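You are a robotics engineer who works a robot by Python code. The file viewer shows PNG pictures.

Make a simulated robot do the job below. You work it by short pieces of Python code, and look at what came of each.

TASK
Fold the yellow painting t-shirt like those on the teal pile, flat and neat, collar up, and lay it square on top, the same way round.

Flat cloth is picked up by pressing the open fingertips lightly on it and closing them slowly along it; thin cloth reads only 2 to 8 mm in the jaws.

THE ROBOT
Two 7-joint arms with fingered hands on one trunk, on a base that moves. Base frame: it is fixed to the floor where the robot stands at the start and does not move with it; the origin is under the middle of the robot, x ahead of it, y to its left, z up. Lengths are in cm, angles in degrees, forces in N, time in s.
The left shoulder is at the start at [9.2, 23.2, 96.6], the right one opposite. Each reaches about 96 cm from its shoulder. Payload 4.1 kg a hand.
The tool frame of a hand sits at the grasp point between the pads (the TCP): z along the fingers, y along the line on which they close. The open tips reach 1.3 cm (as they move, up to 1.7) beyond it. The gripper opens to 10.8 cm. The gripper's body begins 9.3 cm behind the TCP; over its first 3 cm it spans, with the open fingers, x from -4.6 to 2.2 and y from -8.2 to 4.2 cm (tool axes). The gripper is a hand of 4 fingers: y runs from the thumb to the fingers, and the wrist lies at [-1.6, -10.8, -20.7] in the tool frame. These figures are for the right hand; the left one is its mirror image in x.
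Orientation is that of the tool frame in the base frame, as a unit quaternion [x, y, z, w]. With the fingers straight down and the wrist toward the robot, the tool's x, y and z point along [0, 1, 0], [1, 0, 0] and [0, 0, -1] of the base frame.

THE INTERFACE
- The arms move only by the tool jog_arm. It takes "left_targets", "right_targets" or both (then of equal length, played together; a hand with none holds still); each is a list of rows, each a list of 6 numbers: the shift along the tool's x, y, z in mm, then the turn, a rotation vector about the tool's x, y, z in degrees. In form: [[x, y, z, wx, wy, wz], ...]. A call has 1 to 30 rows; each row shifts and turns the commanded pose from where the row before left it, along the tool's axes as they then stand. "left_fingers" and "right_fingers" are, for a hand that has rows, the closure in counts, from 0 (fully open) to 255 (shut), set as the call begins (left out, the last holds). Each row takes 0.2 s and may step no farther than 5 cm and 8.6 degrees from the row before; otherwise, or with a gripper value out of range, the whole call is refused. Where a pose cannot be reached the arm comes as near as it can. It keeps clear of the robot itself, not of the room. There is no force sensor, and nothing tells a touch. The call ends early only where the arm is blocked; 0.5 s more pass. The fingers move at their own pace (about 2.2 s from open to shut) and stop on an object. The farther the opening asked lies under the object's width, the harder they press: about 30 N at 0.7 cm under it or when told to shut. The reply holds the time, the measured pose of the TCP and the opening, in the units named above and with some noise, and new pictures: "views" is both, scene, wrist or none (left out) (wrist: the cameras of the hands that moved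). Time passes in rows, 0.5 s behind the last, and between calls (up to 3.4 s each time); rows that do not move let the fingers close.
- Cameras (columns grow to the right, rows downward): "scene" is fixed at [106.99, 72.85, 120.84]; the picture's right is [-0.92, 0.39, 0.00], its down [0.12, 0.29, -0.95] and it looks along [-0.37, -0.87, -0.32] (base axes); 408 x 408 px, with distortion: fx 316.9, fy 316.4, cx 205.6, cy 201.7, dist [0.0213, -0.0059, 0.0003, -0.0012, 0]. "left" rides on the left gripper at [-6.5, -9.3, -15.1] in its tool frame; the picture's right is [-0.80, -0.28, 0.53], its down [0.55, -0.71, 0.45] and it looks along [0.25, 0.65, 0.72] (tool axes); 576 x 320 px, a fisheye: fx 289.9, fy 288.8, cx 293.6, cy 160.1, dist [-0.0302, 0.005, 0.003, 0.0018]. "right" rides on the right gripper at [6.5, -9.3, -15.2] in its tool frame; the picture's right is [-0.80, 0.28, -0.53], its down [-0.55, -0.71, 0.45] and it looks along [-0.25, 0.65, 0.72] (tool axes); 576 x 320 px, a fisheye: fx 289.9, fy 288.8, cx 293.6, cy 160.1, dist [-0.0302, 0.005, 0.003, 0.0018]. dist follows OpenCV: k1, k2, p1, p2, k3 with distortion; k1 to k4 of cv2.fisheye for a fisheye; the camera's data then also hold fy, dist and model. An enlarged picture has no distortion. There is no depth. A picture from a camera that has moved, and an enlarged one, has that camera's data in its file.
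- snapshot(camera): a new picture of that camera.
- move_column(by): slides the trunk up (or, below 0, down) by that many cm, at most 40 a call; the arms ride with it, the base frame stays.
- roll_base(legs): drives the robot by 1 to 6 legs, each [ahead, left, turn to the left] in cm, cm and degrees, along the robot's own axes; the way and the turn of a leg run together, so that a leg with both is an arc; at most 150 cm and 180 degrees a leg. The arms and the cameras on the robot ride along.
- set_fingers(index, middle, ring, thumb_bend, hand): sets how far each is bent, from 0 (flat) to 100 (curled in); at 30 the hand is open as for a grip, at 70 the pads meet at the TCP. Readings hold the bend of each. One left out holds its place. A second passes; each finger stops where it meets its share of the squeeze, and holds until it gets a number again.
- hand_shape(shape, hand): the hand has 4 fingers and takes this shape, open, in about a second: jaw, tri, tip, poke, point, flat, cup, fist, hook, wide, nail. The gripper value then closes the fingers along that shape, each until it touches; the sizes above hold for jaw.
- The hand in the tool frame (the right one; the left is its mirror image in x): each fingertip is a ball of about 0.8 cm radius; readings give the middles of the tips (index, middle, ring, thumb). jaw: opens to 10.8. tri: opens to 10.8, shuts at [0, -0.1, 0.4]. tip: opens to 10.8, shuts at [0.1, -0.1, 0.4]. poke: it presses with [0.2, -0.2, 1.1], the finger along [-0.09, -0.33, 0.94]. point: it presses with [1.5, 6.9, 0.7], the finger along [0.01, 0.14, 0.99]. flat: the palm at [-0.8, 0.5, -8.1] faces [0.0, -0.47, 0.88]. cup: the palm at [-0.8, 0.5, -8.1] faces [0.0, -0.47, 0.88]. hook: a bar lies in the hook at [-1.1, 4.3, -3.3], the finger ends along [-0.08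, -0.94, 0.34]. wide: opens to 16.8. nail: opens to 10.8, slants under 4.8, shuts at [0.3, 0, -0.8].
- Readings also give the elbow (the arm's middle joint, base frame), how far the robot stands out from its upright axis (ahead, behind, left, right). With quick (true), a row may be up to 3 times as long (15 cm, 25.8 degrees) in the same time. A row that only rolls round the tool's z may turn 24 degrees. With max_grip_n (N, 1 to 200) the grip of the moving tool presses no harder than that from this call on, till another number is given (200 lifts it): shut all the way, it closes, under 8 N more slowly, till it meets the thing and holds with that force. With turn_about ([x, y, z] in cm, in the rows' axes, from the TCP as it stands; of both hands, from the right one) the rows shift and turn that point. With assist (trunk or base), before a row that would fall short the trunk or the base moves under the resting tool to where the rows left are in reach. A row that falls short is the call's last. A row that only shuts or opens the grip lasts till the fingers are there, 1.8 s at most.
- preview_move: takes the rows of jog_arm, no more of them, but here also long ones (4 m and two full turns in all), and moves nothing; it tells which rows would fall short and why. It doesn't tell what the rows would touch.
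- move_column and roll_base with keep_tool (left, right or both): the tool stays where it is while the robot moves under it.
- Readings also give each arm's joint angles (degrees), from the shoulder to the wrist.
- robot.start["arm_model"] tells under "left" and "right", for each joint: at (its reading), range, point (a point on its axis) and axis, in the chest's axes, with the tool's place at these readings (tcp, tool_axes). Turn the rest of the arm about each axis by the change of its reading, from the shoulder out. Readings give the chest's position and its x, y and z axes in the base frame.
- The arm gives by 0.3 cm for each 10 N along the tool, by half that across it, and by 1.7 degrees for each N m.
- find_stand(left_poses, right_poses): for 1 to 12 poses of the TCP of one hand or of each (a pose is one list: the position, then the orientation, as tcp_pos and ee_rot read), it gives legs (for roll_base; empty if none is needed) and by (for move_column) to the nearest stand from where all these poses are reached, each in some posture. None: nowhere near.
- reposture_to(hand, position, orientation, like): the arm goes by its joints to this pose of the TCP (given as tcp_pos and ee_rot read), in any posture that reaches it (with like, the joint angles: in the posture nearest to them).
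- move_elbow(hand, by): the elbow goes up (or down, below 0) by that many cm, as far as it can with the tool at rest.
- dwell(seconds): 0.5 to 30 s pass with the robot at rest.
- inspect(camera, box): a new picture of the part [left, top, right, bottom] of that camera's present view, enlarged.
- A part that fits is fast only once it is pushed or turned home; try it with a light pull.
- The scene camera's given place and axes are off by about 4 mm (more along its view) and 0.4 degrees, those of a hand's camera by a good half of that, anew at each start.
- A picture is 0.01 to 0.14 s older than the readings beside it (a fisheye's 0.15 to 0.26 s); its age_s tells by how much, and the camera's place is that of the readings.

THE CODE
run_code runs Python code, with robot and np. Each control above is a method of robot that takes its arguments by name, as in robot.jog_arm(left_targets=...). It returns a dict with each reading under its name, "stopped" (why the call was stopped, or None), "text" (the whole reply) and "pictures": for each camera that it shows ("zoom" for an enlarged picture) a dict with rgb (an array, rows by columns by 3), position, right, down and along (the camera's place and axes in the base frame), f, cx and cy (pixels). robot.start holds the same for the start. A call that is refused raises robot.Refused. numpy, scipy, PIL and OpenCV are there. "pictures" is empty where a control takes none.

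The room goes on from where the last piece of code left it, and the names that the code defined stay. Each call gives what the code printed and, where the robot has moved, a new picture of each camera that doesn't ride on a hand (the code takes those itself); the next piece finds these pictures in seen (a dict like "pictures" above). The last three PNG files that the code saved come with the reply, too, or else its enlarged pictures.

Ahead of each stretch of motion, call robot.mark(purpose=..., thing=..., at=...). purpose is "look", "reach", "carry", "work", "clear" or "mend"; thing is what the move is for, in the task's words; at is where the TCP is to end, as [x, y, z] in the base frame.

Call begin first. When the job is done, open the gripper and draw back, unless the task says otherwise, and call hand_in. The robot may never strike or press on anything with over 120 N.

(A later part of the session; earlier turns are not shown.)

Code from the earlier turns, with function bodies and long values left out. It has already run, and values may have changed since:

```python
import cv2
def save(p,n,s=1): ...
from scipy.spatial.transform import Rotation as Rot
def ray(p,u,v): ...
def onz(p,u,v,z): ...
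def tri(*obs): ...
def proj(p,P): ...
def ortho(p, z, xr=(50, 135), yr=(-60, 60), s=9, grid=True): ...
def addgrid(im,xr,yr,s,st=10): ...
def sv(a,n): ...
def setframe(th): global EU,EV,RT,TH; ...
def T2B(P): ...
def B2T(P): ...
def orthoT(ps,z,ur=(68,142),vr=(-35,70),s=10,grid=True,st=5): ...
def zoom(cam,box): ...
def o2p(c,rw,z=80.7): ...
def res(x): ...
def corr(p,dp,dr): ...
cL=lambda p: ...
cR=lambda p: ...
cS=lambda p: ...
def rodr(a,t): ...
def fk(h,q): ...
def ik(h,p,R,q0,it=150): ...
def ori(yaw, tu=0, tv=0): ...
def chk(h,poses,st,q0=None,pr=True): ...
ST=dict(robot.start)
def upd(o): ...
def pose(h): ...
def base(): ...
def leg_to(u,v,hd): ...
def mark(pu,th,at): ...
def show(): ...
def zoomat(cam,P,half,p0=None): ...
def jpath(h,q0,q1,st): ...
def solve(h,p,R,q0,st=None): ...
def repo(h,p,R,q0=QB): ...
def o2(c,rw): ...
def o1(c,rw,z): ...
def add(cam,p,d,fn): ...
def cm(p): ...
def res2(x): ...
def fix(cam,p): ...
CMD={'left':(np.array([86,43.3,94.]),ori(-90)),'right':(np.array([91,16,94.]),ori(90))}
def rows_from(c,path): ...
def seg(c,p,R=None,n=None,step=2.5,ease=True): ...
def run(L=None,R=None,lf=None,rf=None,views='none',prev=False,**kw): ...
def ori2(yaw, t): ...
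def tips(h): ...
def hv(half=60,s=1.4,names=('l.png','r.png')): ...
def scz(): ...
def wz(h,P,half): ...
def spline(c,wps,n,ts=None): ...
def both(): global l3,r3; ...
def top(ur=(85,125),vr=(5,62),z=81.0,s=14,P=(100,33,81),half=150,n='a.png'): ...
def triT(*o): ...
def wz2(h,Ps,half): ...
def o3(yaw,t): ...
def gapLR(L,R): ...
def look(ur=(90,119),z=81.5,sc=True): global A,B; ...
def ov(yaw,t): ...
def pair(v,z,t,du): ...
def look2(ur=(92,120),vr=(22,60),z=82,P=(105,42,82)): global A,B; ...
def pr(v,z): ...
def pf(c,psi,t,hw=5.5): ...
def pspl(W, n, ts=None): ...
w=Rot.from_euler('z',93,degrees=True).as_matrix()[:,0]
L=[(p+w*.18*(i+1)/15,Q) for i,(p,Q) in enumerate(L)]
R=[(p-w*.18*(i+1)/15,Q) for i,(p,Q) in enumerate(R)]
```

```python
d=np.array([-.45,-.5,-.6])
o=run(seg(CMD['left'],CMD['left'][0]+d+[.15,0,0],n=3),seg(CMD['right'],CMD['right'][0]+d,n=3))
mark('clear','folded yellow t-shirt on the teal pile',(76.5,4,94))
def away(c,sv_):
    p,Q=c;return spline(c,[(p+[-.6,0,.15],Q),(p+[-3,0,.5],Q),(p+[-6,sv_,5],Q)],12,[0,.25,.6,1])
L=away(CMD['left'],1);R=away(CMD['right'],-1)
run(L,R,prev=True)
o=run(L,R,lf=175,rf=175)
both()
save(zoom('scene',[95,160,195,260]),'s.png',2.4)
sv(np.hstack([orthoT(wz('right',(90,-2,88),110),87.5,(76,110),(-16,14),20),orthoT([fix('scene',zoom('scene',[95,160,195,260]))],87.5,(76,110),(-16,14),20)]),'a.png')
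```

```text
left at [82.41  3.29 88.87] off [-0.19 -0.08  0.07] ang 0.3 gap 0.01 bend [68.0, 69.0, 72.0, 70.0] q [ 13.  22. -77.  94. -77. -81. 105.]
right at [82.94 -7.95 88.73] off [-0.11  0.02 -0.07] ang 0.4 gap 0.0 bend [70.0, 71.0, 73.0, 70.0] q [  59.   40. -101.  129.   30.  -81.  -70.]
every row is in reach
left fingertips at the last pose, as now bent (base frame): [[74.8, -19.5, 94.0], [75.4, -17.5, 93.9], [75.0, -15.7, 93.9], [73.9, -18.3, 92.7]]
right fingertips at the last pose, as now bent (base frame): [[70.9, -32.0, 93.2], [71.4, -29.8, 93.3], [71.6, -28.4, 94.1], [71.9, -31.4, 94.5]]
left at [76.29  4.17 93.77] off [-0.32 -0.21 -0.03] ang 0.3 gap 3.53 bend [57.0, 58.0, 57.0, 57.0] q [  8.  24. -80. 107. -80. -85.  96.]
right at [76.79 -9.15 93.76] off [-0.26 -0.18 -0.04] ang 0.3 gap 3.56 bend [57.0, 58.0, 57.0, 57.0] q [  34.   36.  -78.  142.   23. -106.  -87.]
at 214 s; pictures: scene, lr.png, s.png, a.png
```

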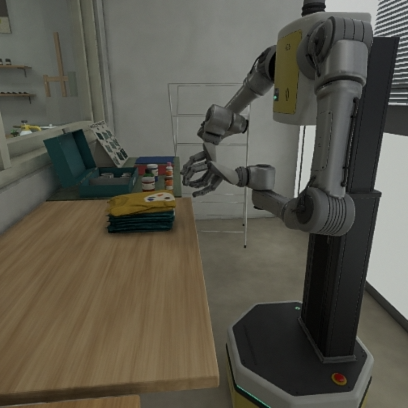

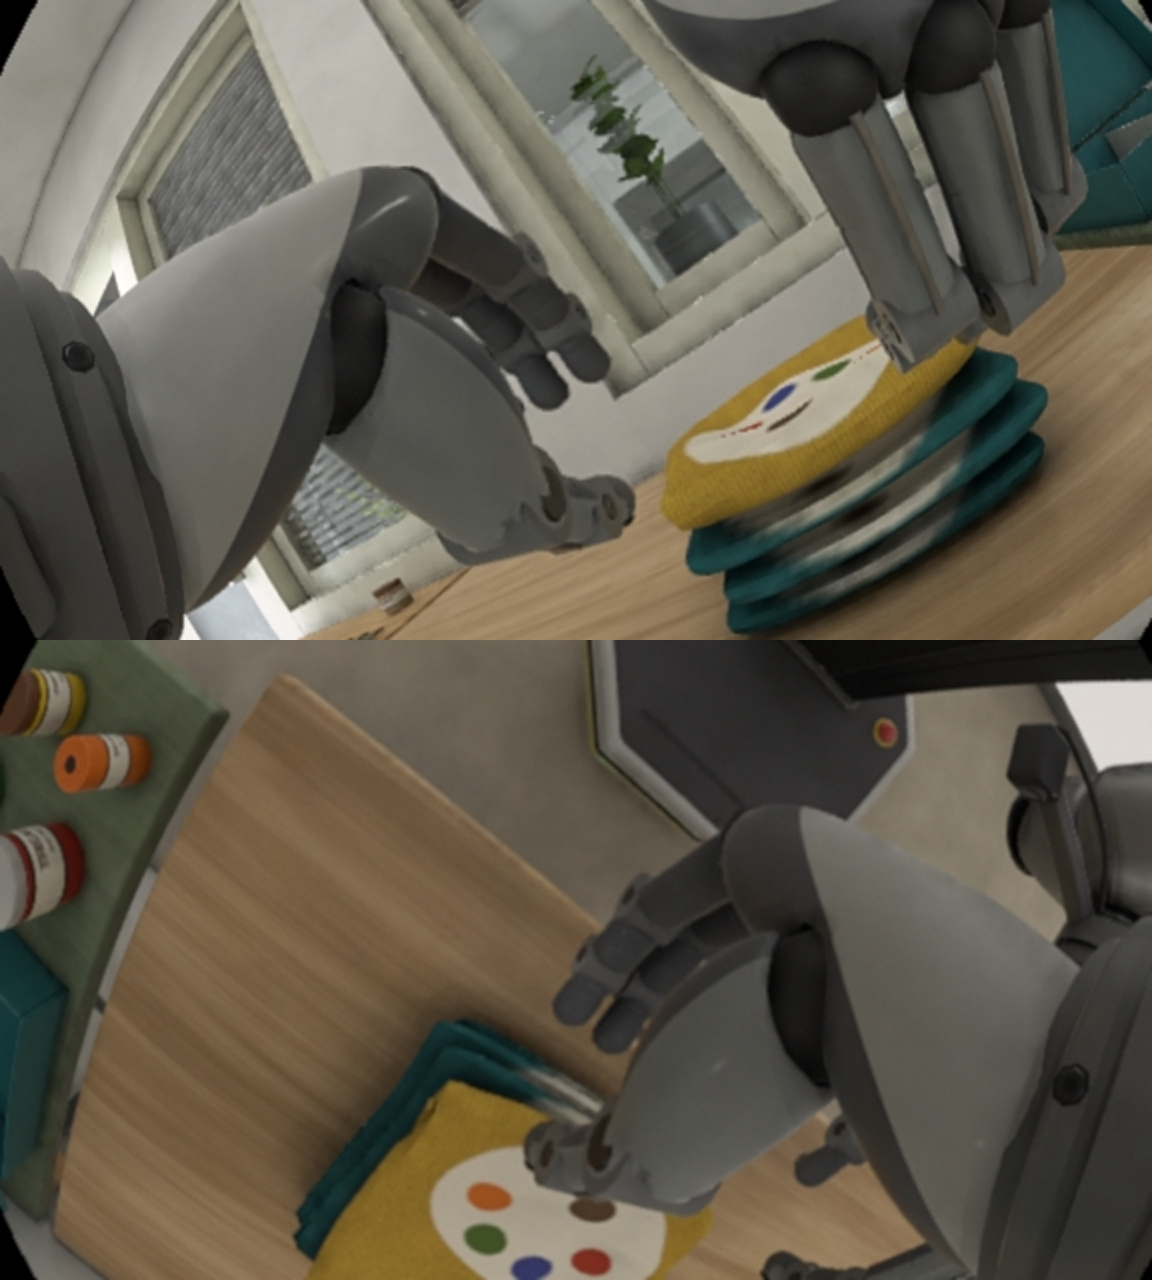

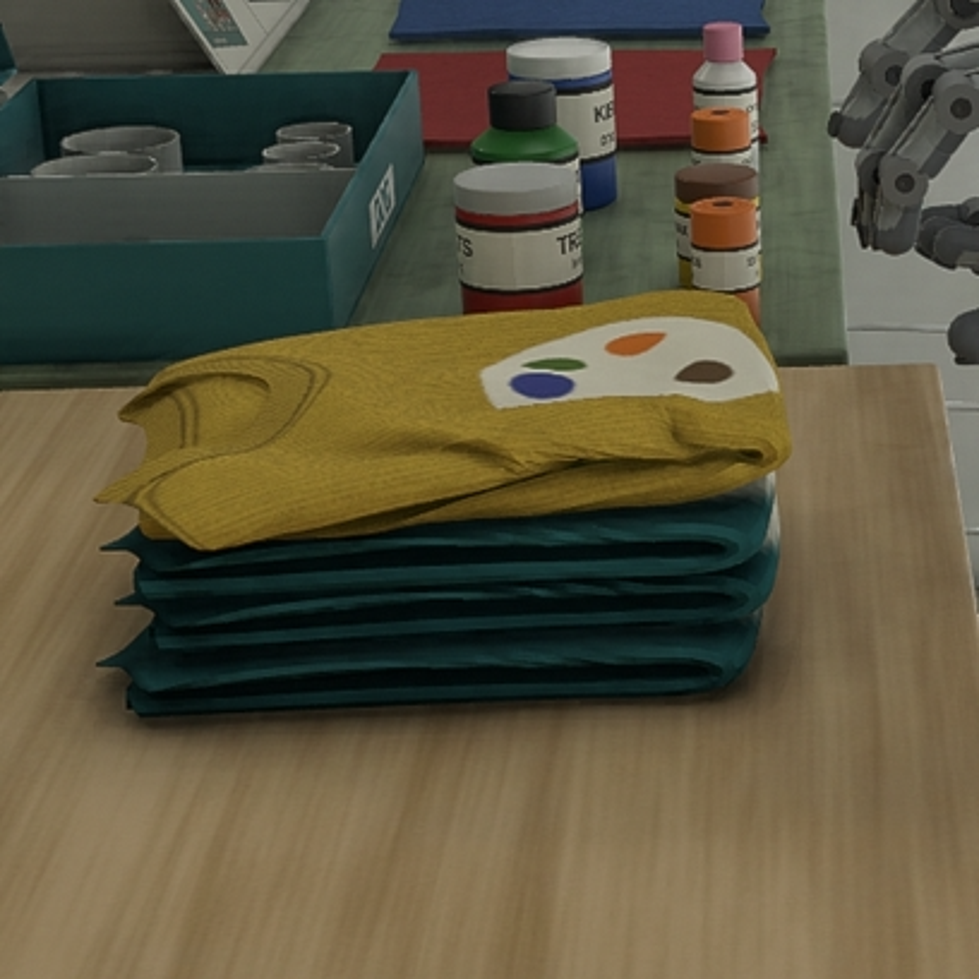

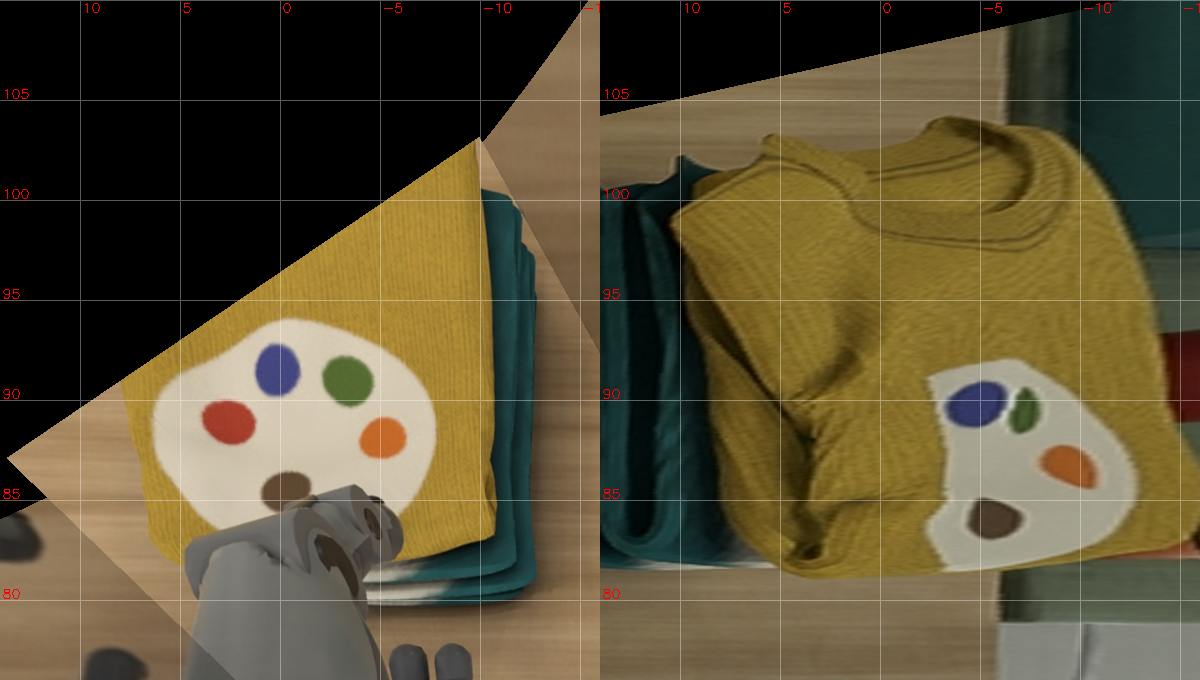

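```python
ZS=fix('scene',zoom('scene',[100,170,185,255]));ZLf=fix('left',zoomat('left',(88,-2,88),110));ZRt=fix('right',zoomat('right',(90,-3,88),110))
save(ZS,'s.png',2.4);save(ZLf,'l.png',1.7);save(ZRt,'r.png',1.7)
def blob(p,kind):
    h=cv2.cvtColor(p['rgb'],cv2.COLOR_RGB2HSV).astype(int);H,S,V=h[...,0],h[...,1],h[...,2]
    m={'blue':(H>108)&(H<130)&(S>90),'green':(H>38)&(H<70)&(S>90),'orange':(H>7)&(H<15)&(S>160)}[kind]
    n,lab,st,ce=cv2.connectedComponentsWithStats(m.astype(np.uint8));u0,v0=proj(p,T2B({'blue':(90,0,89),'green':(89.5,-3.2,89),'orange':(87,-5,89)}[kind]))
    c=[i for i in range(1,n) if st[i,4]>25];i=min(c,key=lambda i:np.hypot(ce[i,0]-u0,ce[i,1]-v0));return ce[i]
for k in('blue','green','orange'):print(k,triT((ZS,*blob(ZS,k)),(ZRt,*blob(ZRt,k))))
```

```text
blue (array([89.7, -1. , 88.9]), [0.3, 0.3])
green (array([89.4, -4.1, 88.7]), [0.33, 0.33])
orange (array([86.7, -5.8, 88.8]), [0.26, 0.26])
at 214 s; pictures: s.png, l.png, r.png
```

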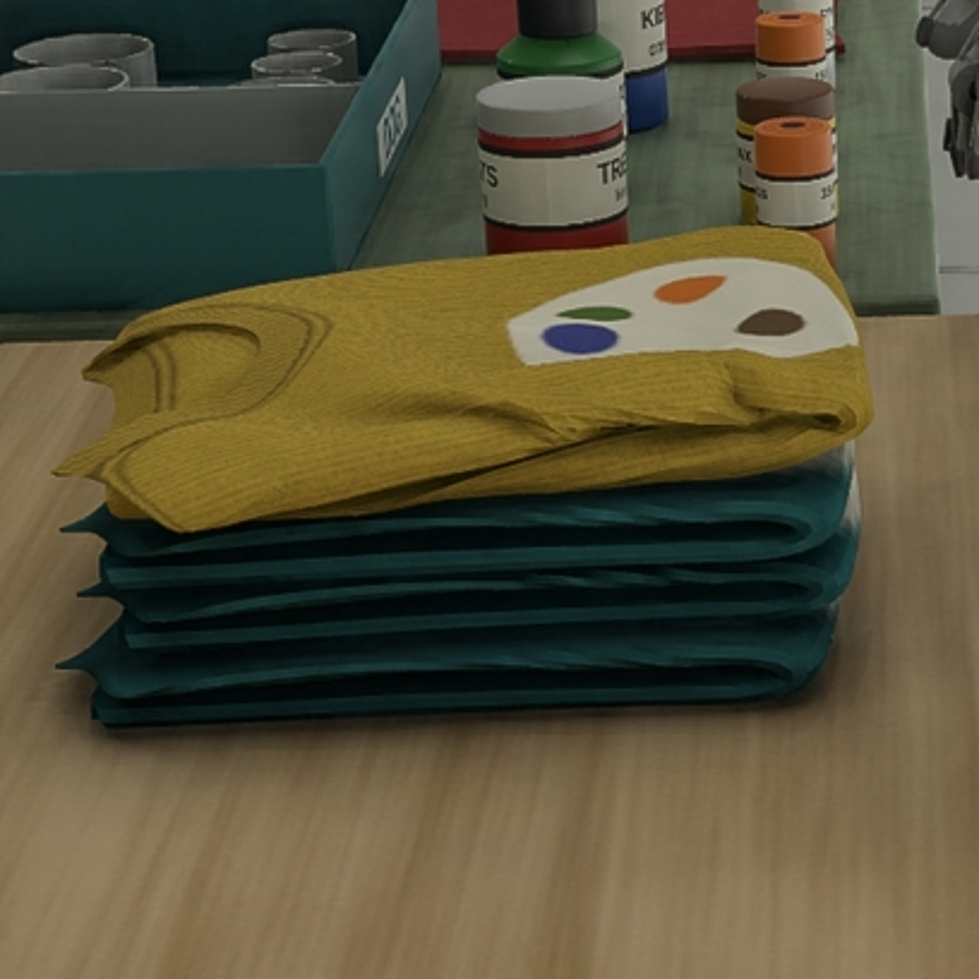

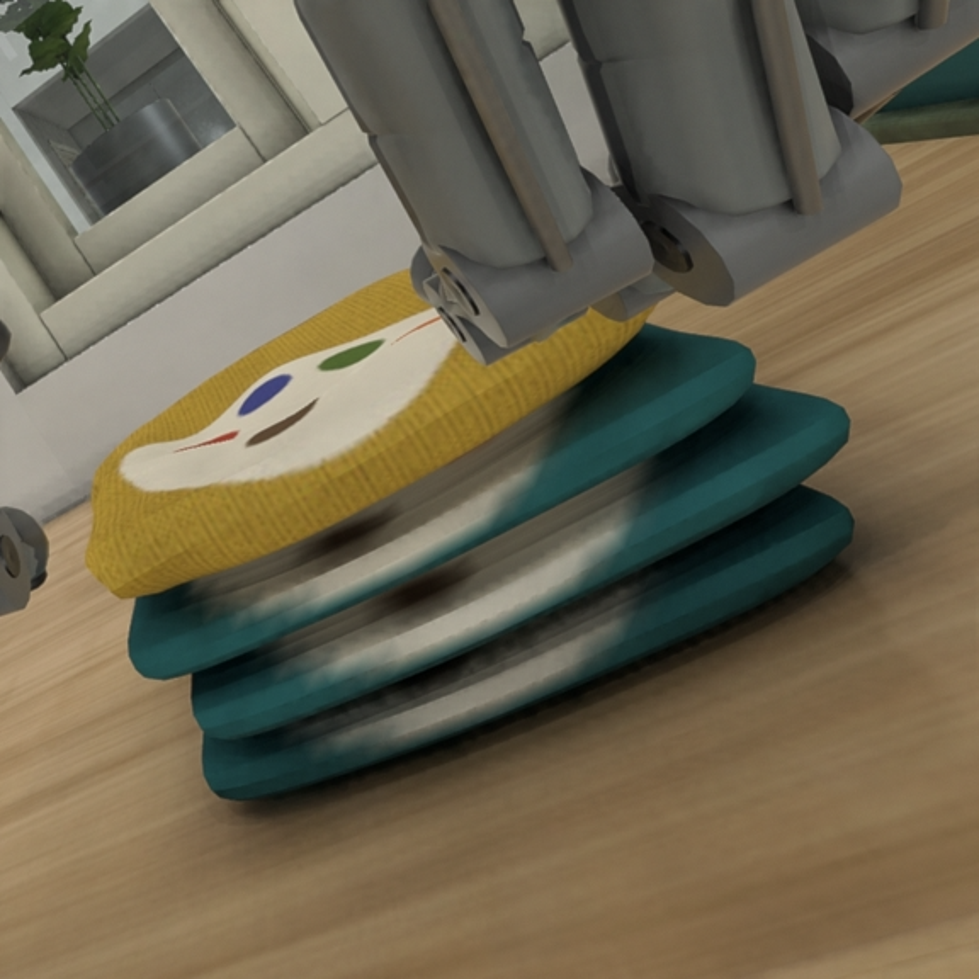

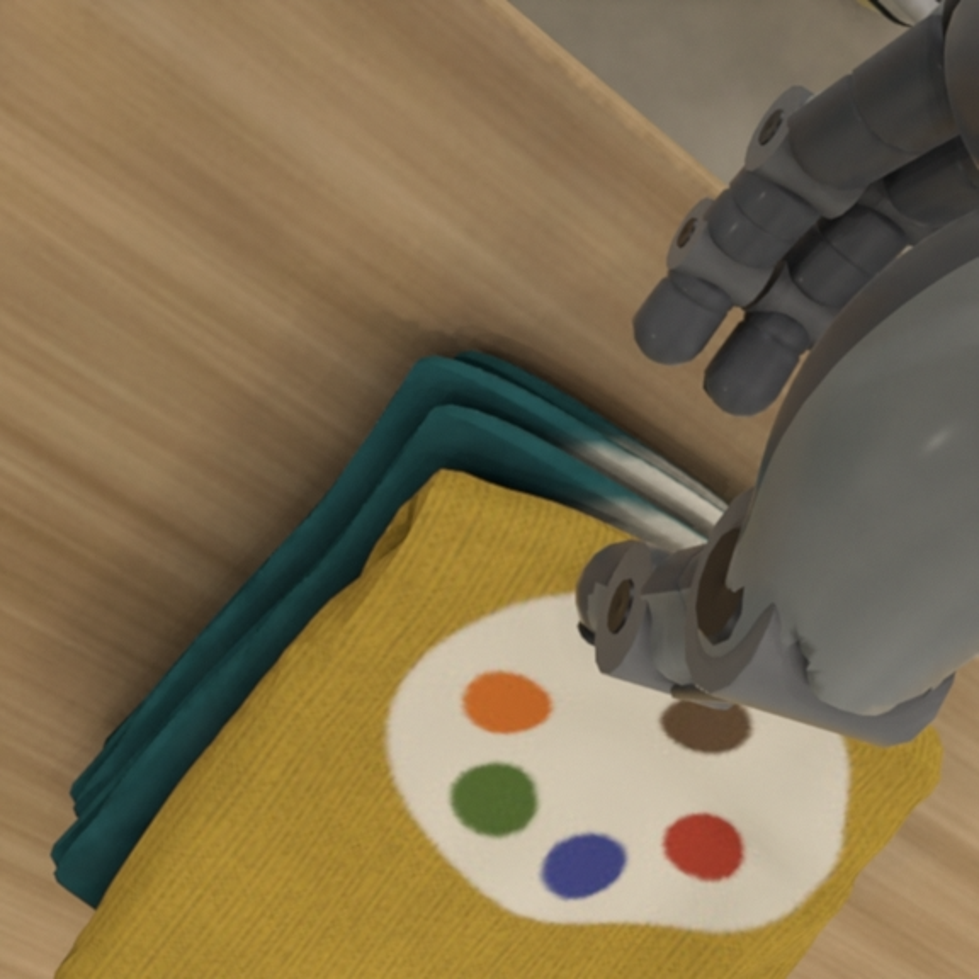

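```python
print('right corner',triT((ZRt,443/1.7,472/1.7),(ZS,812/2.4,234/2.4)))
print('left corner',triT((ZRt,935/1.7,775/1.7),(ZS,848/2.4,418/2.4)),triT((ZLf,95/1.7,570/1.7),(ZS,848/2.4,418/2.4)))
print('brown',triT((ZLf,281/1.7,423/1.7),(ZS,770/2.4,322/2.4)))
print('print left',triT((ZLf,122/1.7,470/1.7),(ZRt,790/1.7,915/1.7)))
print(tips('left'));print(tips('right'))
```

```text
right corner (array([ 82.7, -10.9,  88.7]), [0.07, 0.07])
left corner (array([82.1,  5.4, 88.3]), [0.38, 0.38]) (array([81.8,  5.8, 88.5]), [0.25, 0.25])
brown (array([84. , -0.7, 89.2]), [0.13, 0.13])
print left (array([87.9,  4.9, 89.5]), [0.3, 0.3])
[[78.1   3.32 95.6 ]
 [78.01  5.19 95.63]
 [77.58  6.89 95.81]
 [75.03  4.3  91.43]]
[[ 75.73 -10.06  91.47]
 [ 75.73  -8.15  91.5 ]
 [ 75.17  -6.4   91.66]
 [ 78.46  -8.91  95.62]]
at 214 s; pictures: none, as the robot has not moved
```

```python
mark('work','folded yellow t-shirt, pat it flat',(86.9,3.6,90.3))
QL,QR=CMD['left'][1],CMD['right'][1]
L=spline(CMD['left'],[((86.9,3.6,93.8),QL),((86.9,3.6,90.3),QL)],11,[0,.6,1]);R=spline(CMD['right'],[((85.7,-8.2,93.8),QR),((85.7,-8.2,90.3),QR)],11,[0,.6,1])
run(L,R,prev=True)
o=run(L,R);print(tips('left'));print(tips('right'))
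save(zoom('scene',[100,170,185,255]),'a.png',2)
mark('clear','folded yellow t-shirt on the teal pile',(82,8,104))
L=spline(CMD['left'],[((86.9,3.6,94),QL),((82,8,104),QL)],11,[0,.4,1]);R=spline(CMD['right'],[((85.7,-8.2,94),QR),((83,-13,104),QR)],11,[0,.4,1])
run(L,R,prev=True)
o=run(L[:5],R[:5]);o=run(L[5:],R[5:],lf=0,rf=0)
ZS=fix('scene',zoom('scene',[100,170,185,255]));save(ZS,'s.png',2.4)
both()
```

```text
every row is in reach
left fingertips at the last pose, as now bent (base frame): [[85.4, -23.4, 92.1], [85.9, -21.5, 92.1], [85.9, -19.8, 92.4], [82.7, -21.6, 88.0]]
right fingertips at the last pose, as now bent (base frame): [[78.2, -33.4, 88.0], [78.6, -31.7, 88.1], [78.6, -29.8, 88.1], [81.1, -33.1, 92.2]]
left at [86.66  3.5  90.23] off [-0.24 -0.1  -0.07] ang 0.3 gap 3.5 bend [57.0, 58.0, 57.0, 57.0] q [ 16.  22. -75.  94. -73. -78. 104.]
right at [85.62 -8.15 90.42] off [-0.08  0.05  0.12] ang 0.1 gap 3.39 bend [57.0, 59.0, 57.0, 57.0] q [ 38.  35. -74. 126.  27. -95. -94.]
[[88.48  2.66 92.06]
 [88.39  4.52 92.09]
 [87.95  6.22 92.27]
 [85.47  3.58 88.08]]
[[84.6  -9.11 88.12]
 [84.57 -7.32 88.4 ]
 [84.01 -5.4  88.32]
 [87.29 -7.91 92.28]]
right hand would fall short: row 10, 11 (row 10: joint 4, 6 at its end (1 is at the shoulder); short by 1.0 cm and 0.0 degrees; another posture of the arm reaches the last pose; with assist the robot looks for a place from which the rows are in reach)
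left fingertips at the last pose, as now bent (base frame): [[82.0, -17.7, 105.8], [82.4, -15.9, 105.8], [82.5, -14.2, 106.1], [79.4, -16.1, 101.9]]
right fingertips at the last pose, as now bent (base frame): [[74.2, -37.3, 101.7], [74.6, -35.6, 101.8], [74.7, -33.6, 101.9], [77.0, -36.9, 105.8]]
left at [86.63  3.37 94.59] off [-0.23 -0.27  0.06] ang 0.5 gap 3.64 bend [57.0, 58.0, 57.0, 56.0] q [ 17.  23. -73. 101. -71. -80.  97.]
right at [85.67 -8.37 94.57] off [-0.01 -0.13  0.04] ang 0.2 gap 3.39 bend [57.0, 57.0, 57.0, 57.0] q [  40.   36.  -71.  131.   32. -100.  -93.]
left at [ 82.59   7.11 102.76] off [ 0.59 -0.89 -1.24] ang 0.5 gap 10.41 bend [31.0, 30.0, 31.0, 31.0] q [ 14.  28. -72. 120. -70. -83.  83.]
right at [ 83.61 -11.84 101.91] off [ 0.61  1.16 -2.09] ang 0.5 gap 10.69 bend [31.0, 30.0, 31.0, 30.0] q [  37.   38.  -58.  143.   38. -113.  -96.]
at 220 s; pictures: scene, a.png, s.png, lr.png
```

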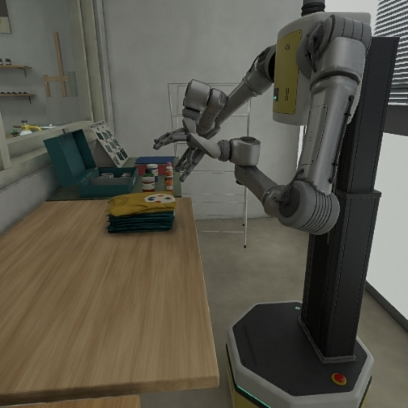

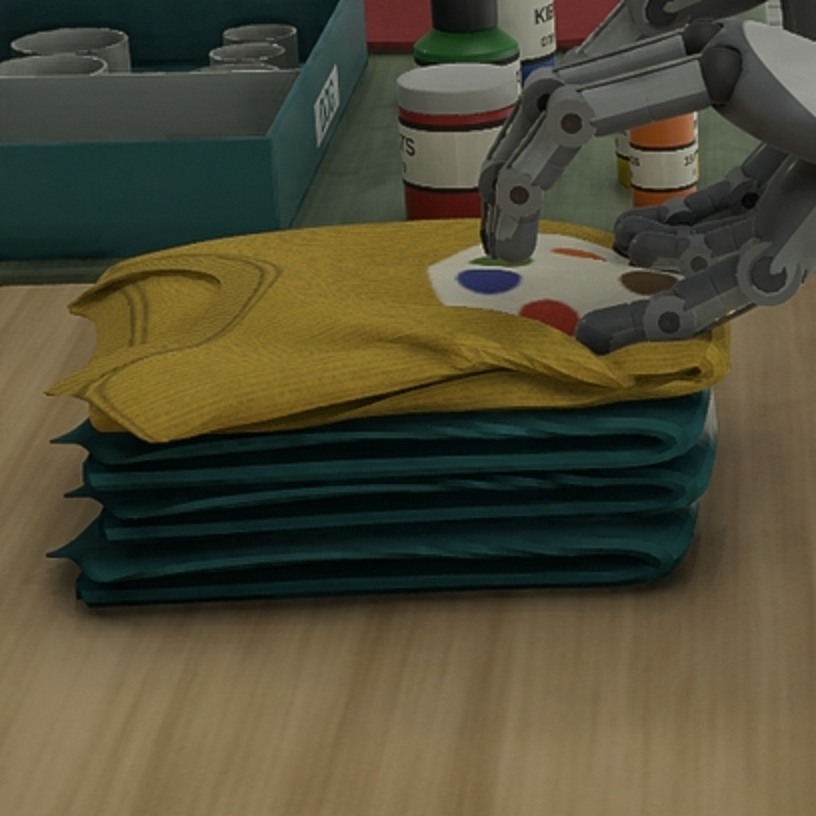

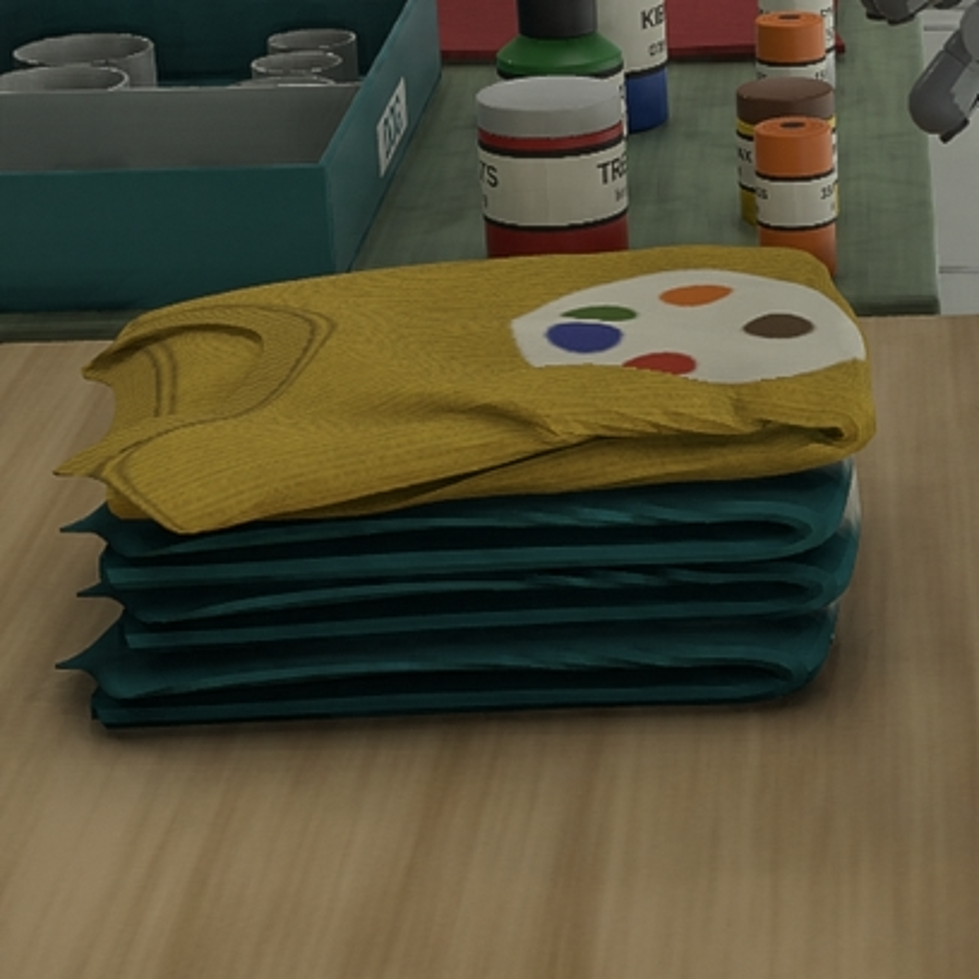

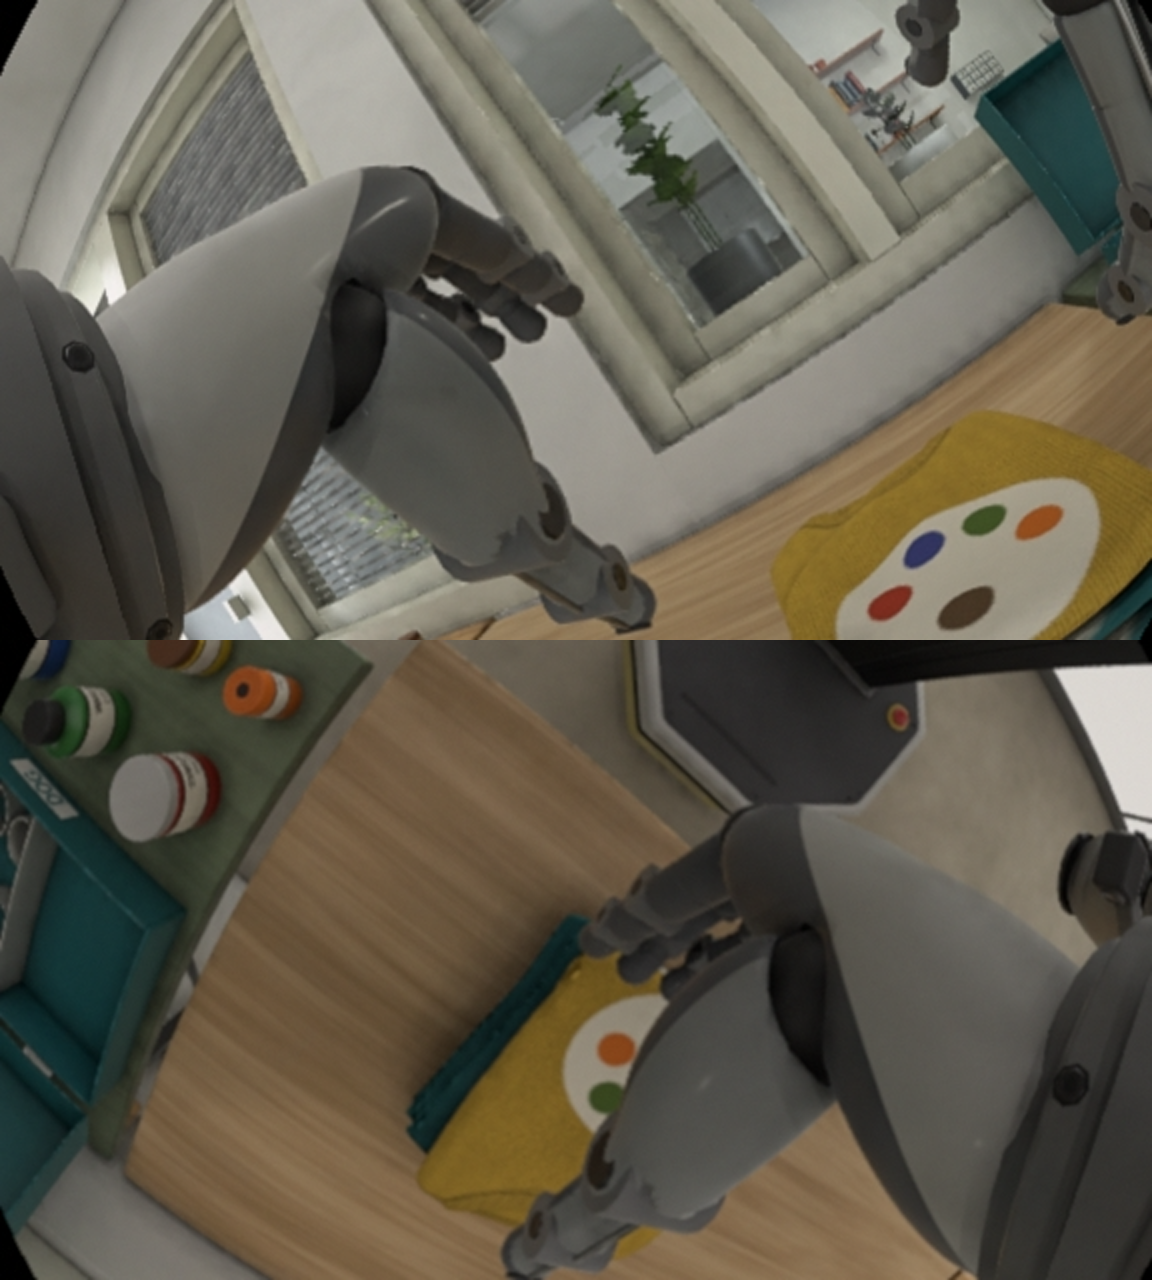

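```python
a=orthoT(wz('left',(92,-2,88),110),88,(76,110),(-16,14),18);b_=orthoT(wz('right',(94,-3,88),110),88,(76,110),(-16,14),18)
sv(np.hstack([a,b_]),'a.png')
mark('clear','folded yellow t-shirt on the teal pile',(67.6,7,102.8))
o=upd(robot.roll_base(legs=[[-15,0,0]]));show()
ZS=fix('scene',zoom('scene',[100,170,185,255]));save(ZS,'s.png',2.4)
both()
```

```text
base [ 19.9   1.1  -0.6 132.2]
left [ 67.69   7.1  102.74] z [ 0.82  0.04 -0.58] y [0.58 0.03 0.82] gap 10.51 [14.5, 27.5, -72.3, 120.2, -69.6, -83.2, 83.4]
right [ 68.73 -11.73 101.73] z [ 0.82  0.05 -0.57] y [-0.57 -0.03 -0.82] gap 10.57 [37.4, 37.4, -57.6, 142.9, 38.3, -112.8, -95.8]
at 222 s; pictures: scene, a.png, s.png, lr.png
```

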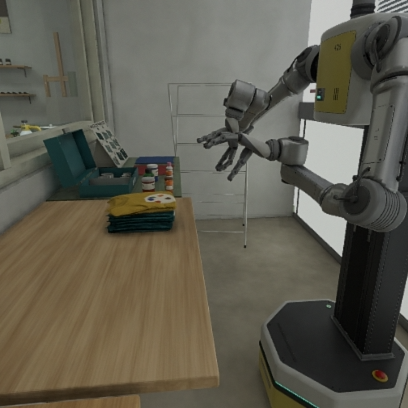

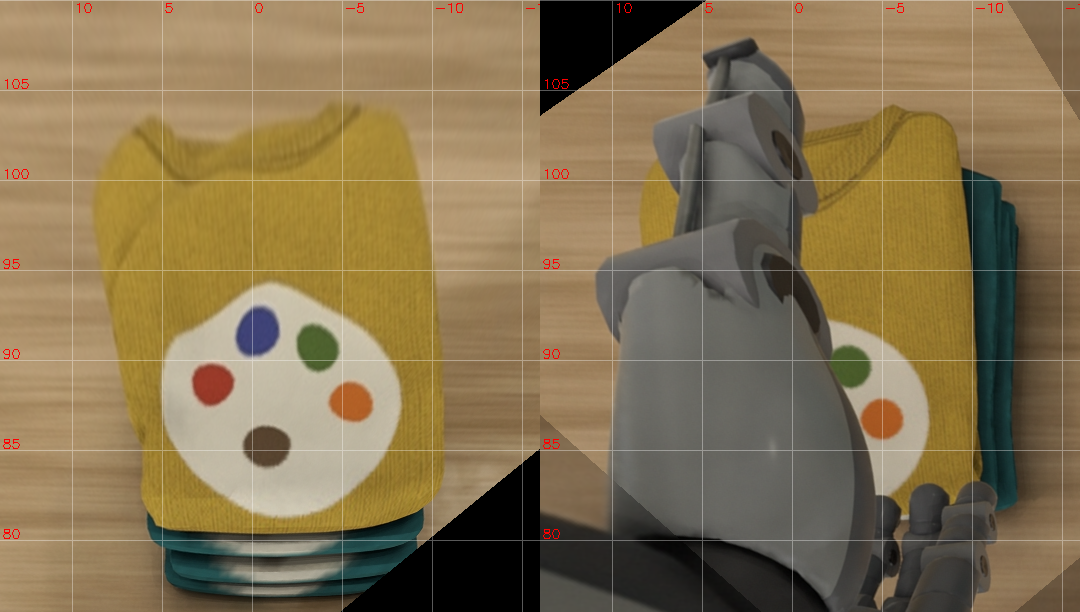

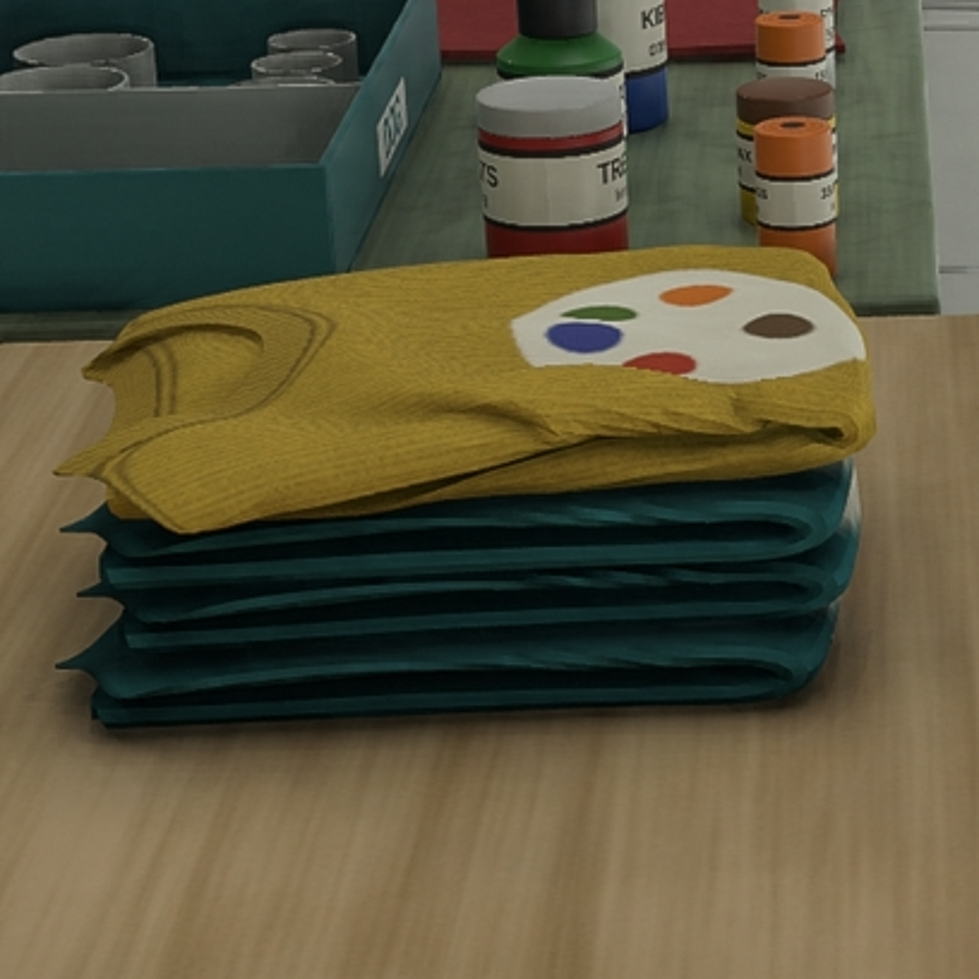

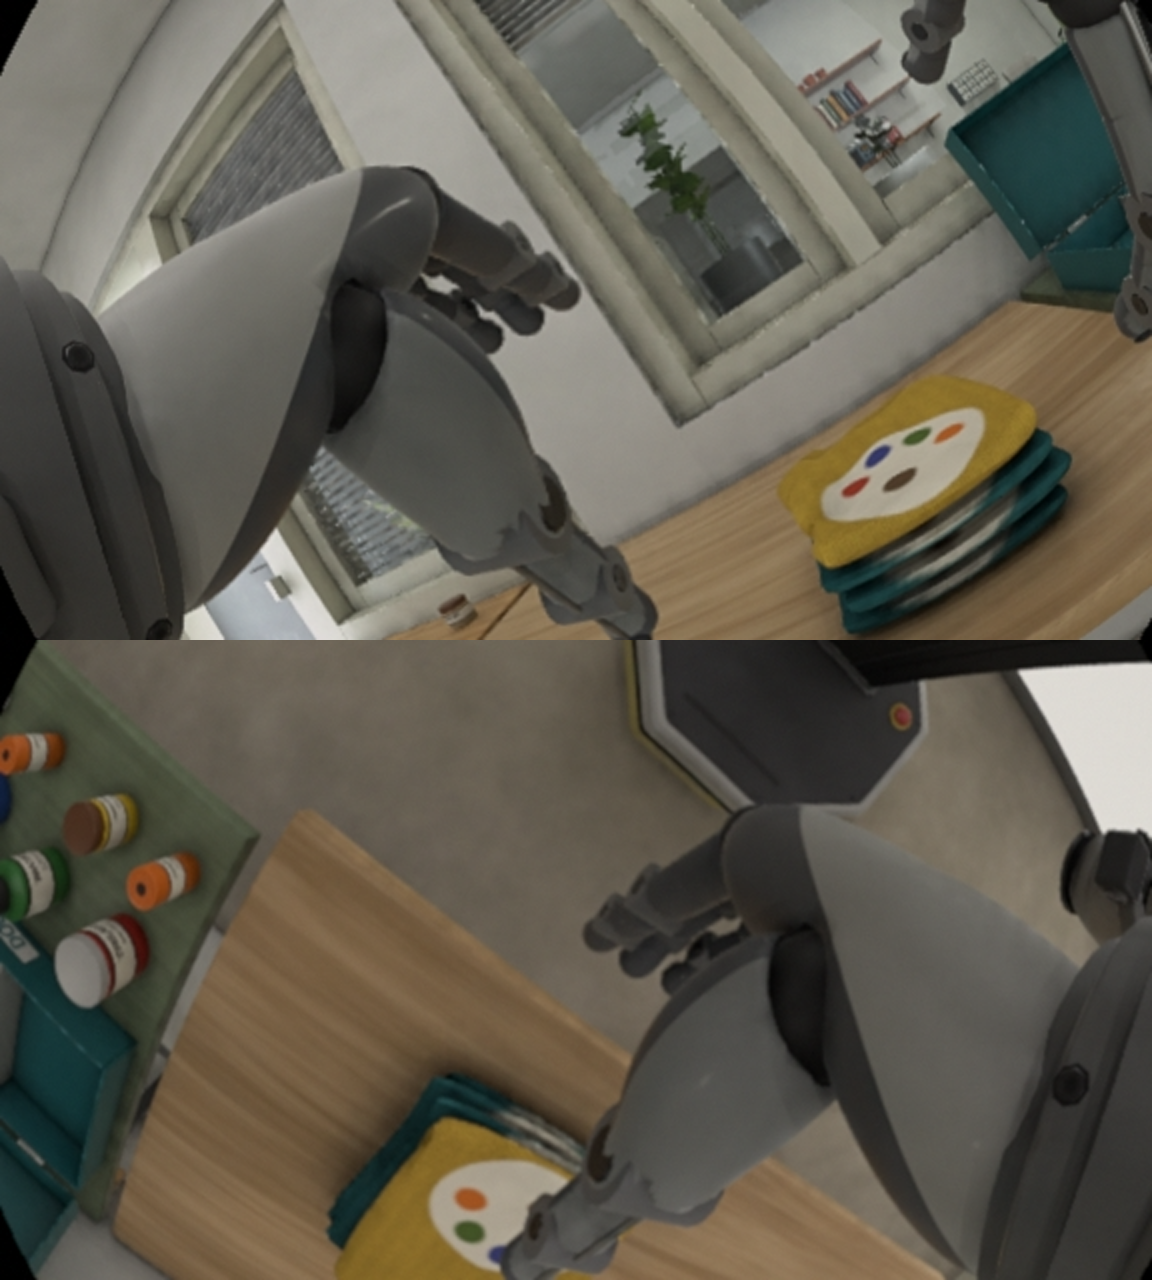

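Request:
hand_in()

```text
Handed in.
```

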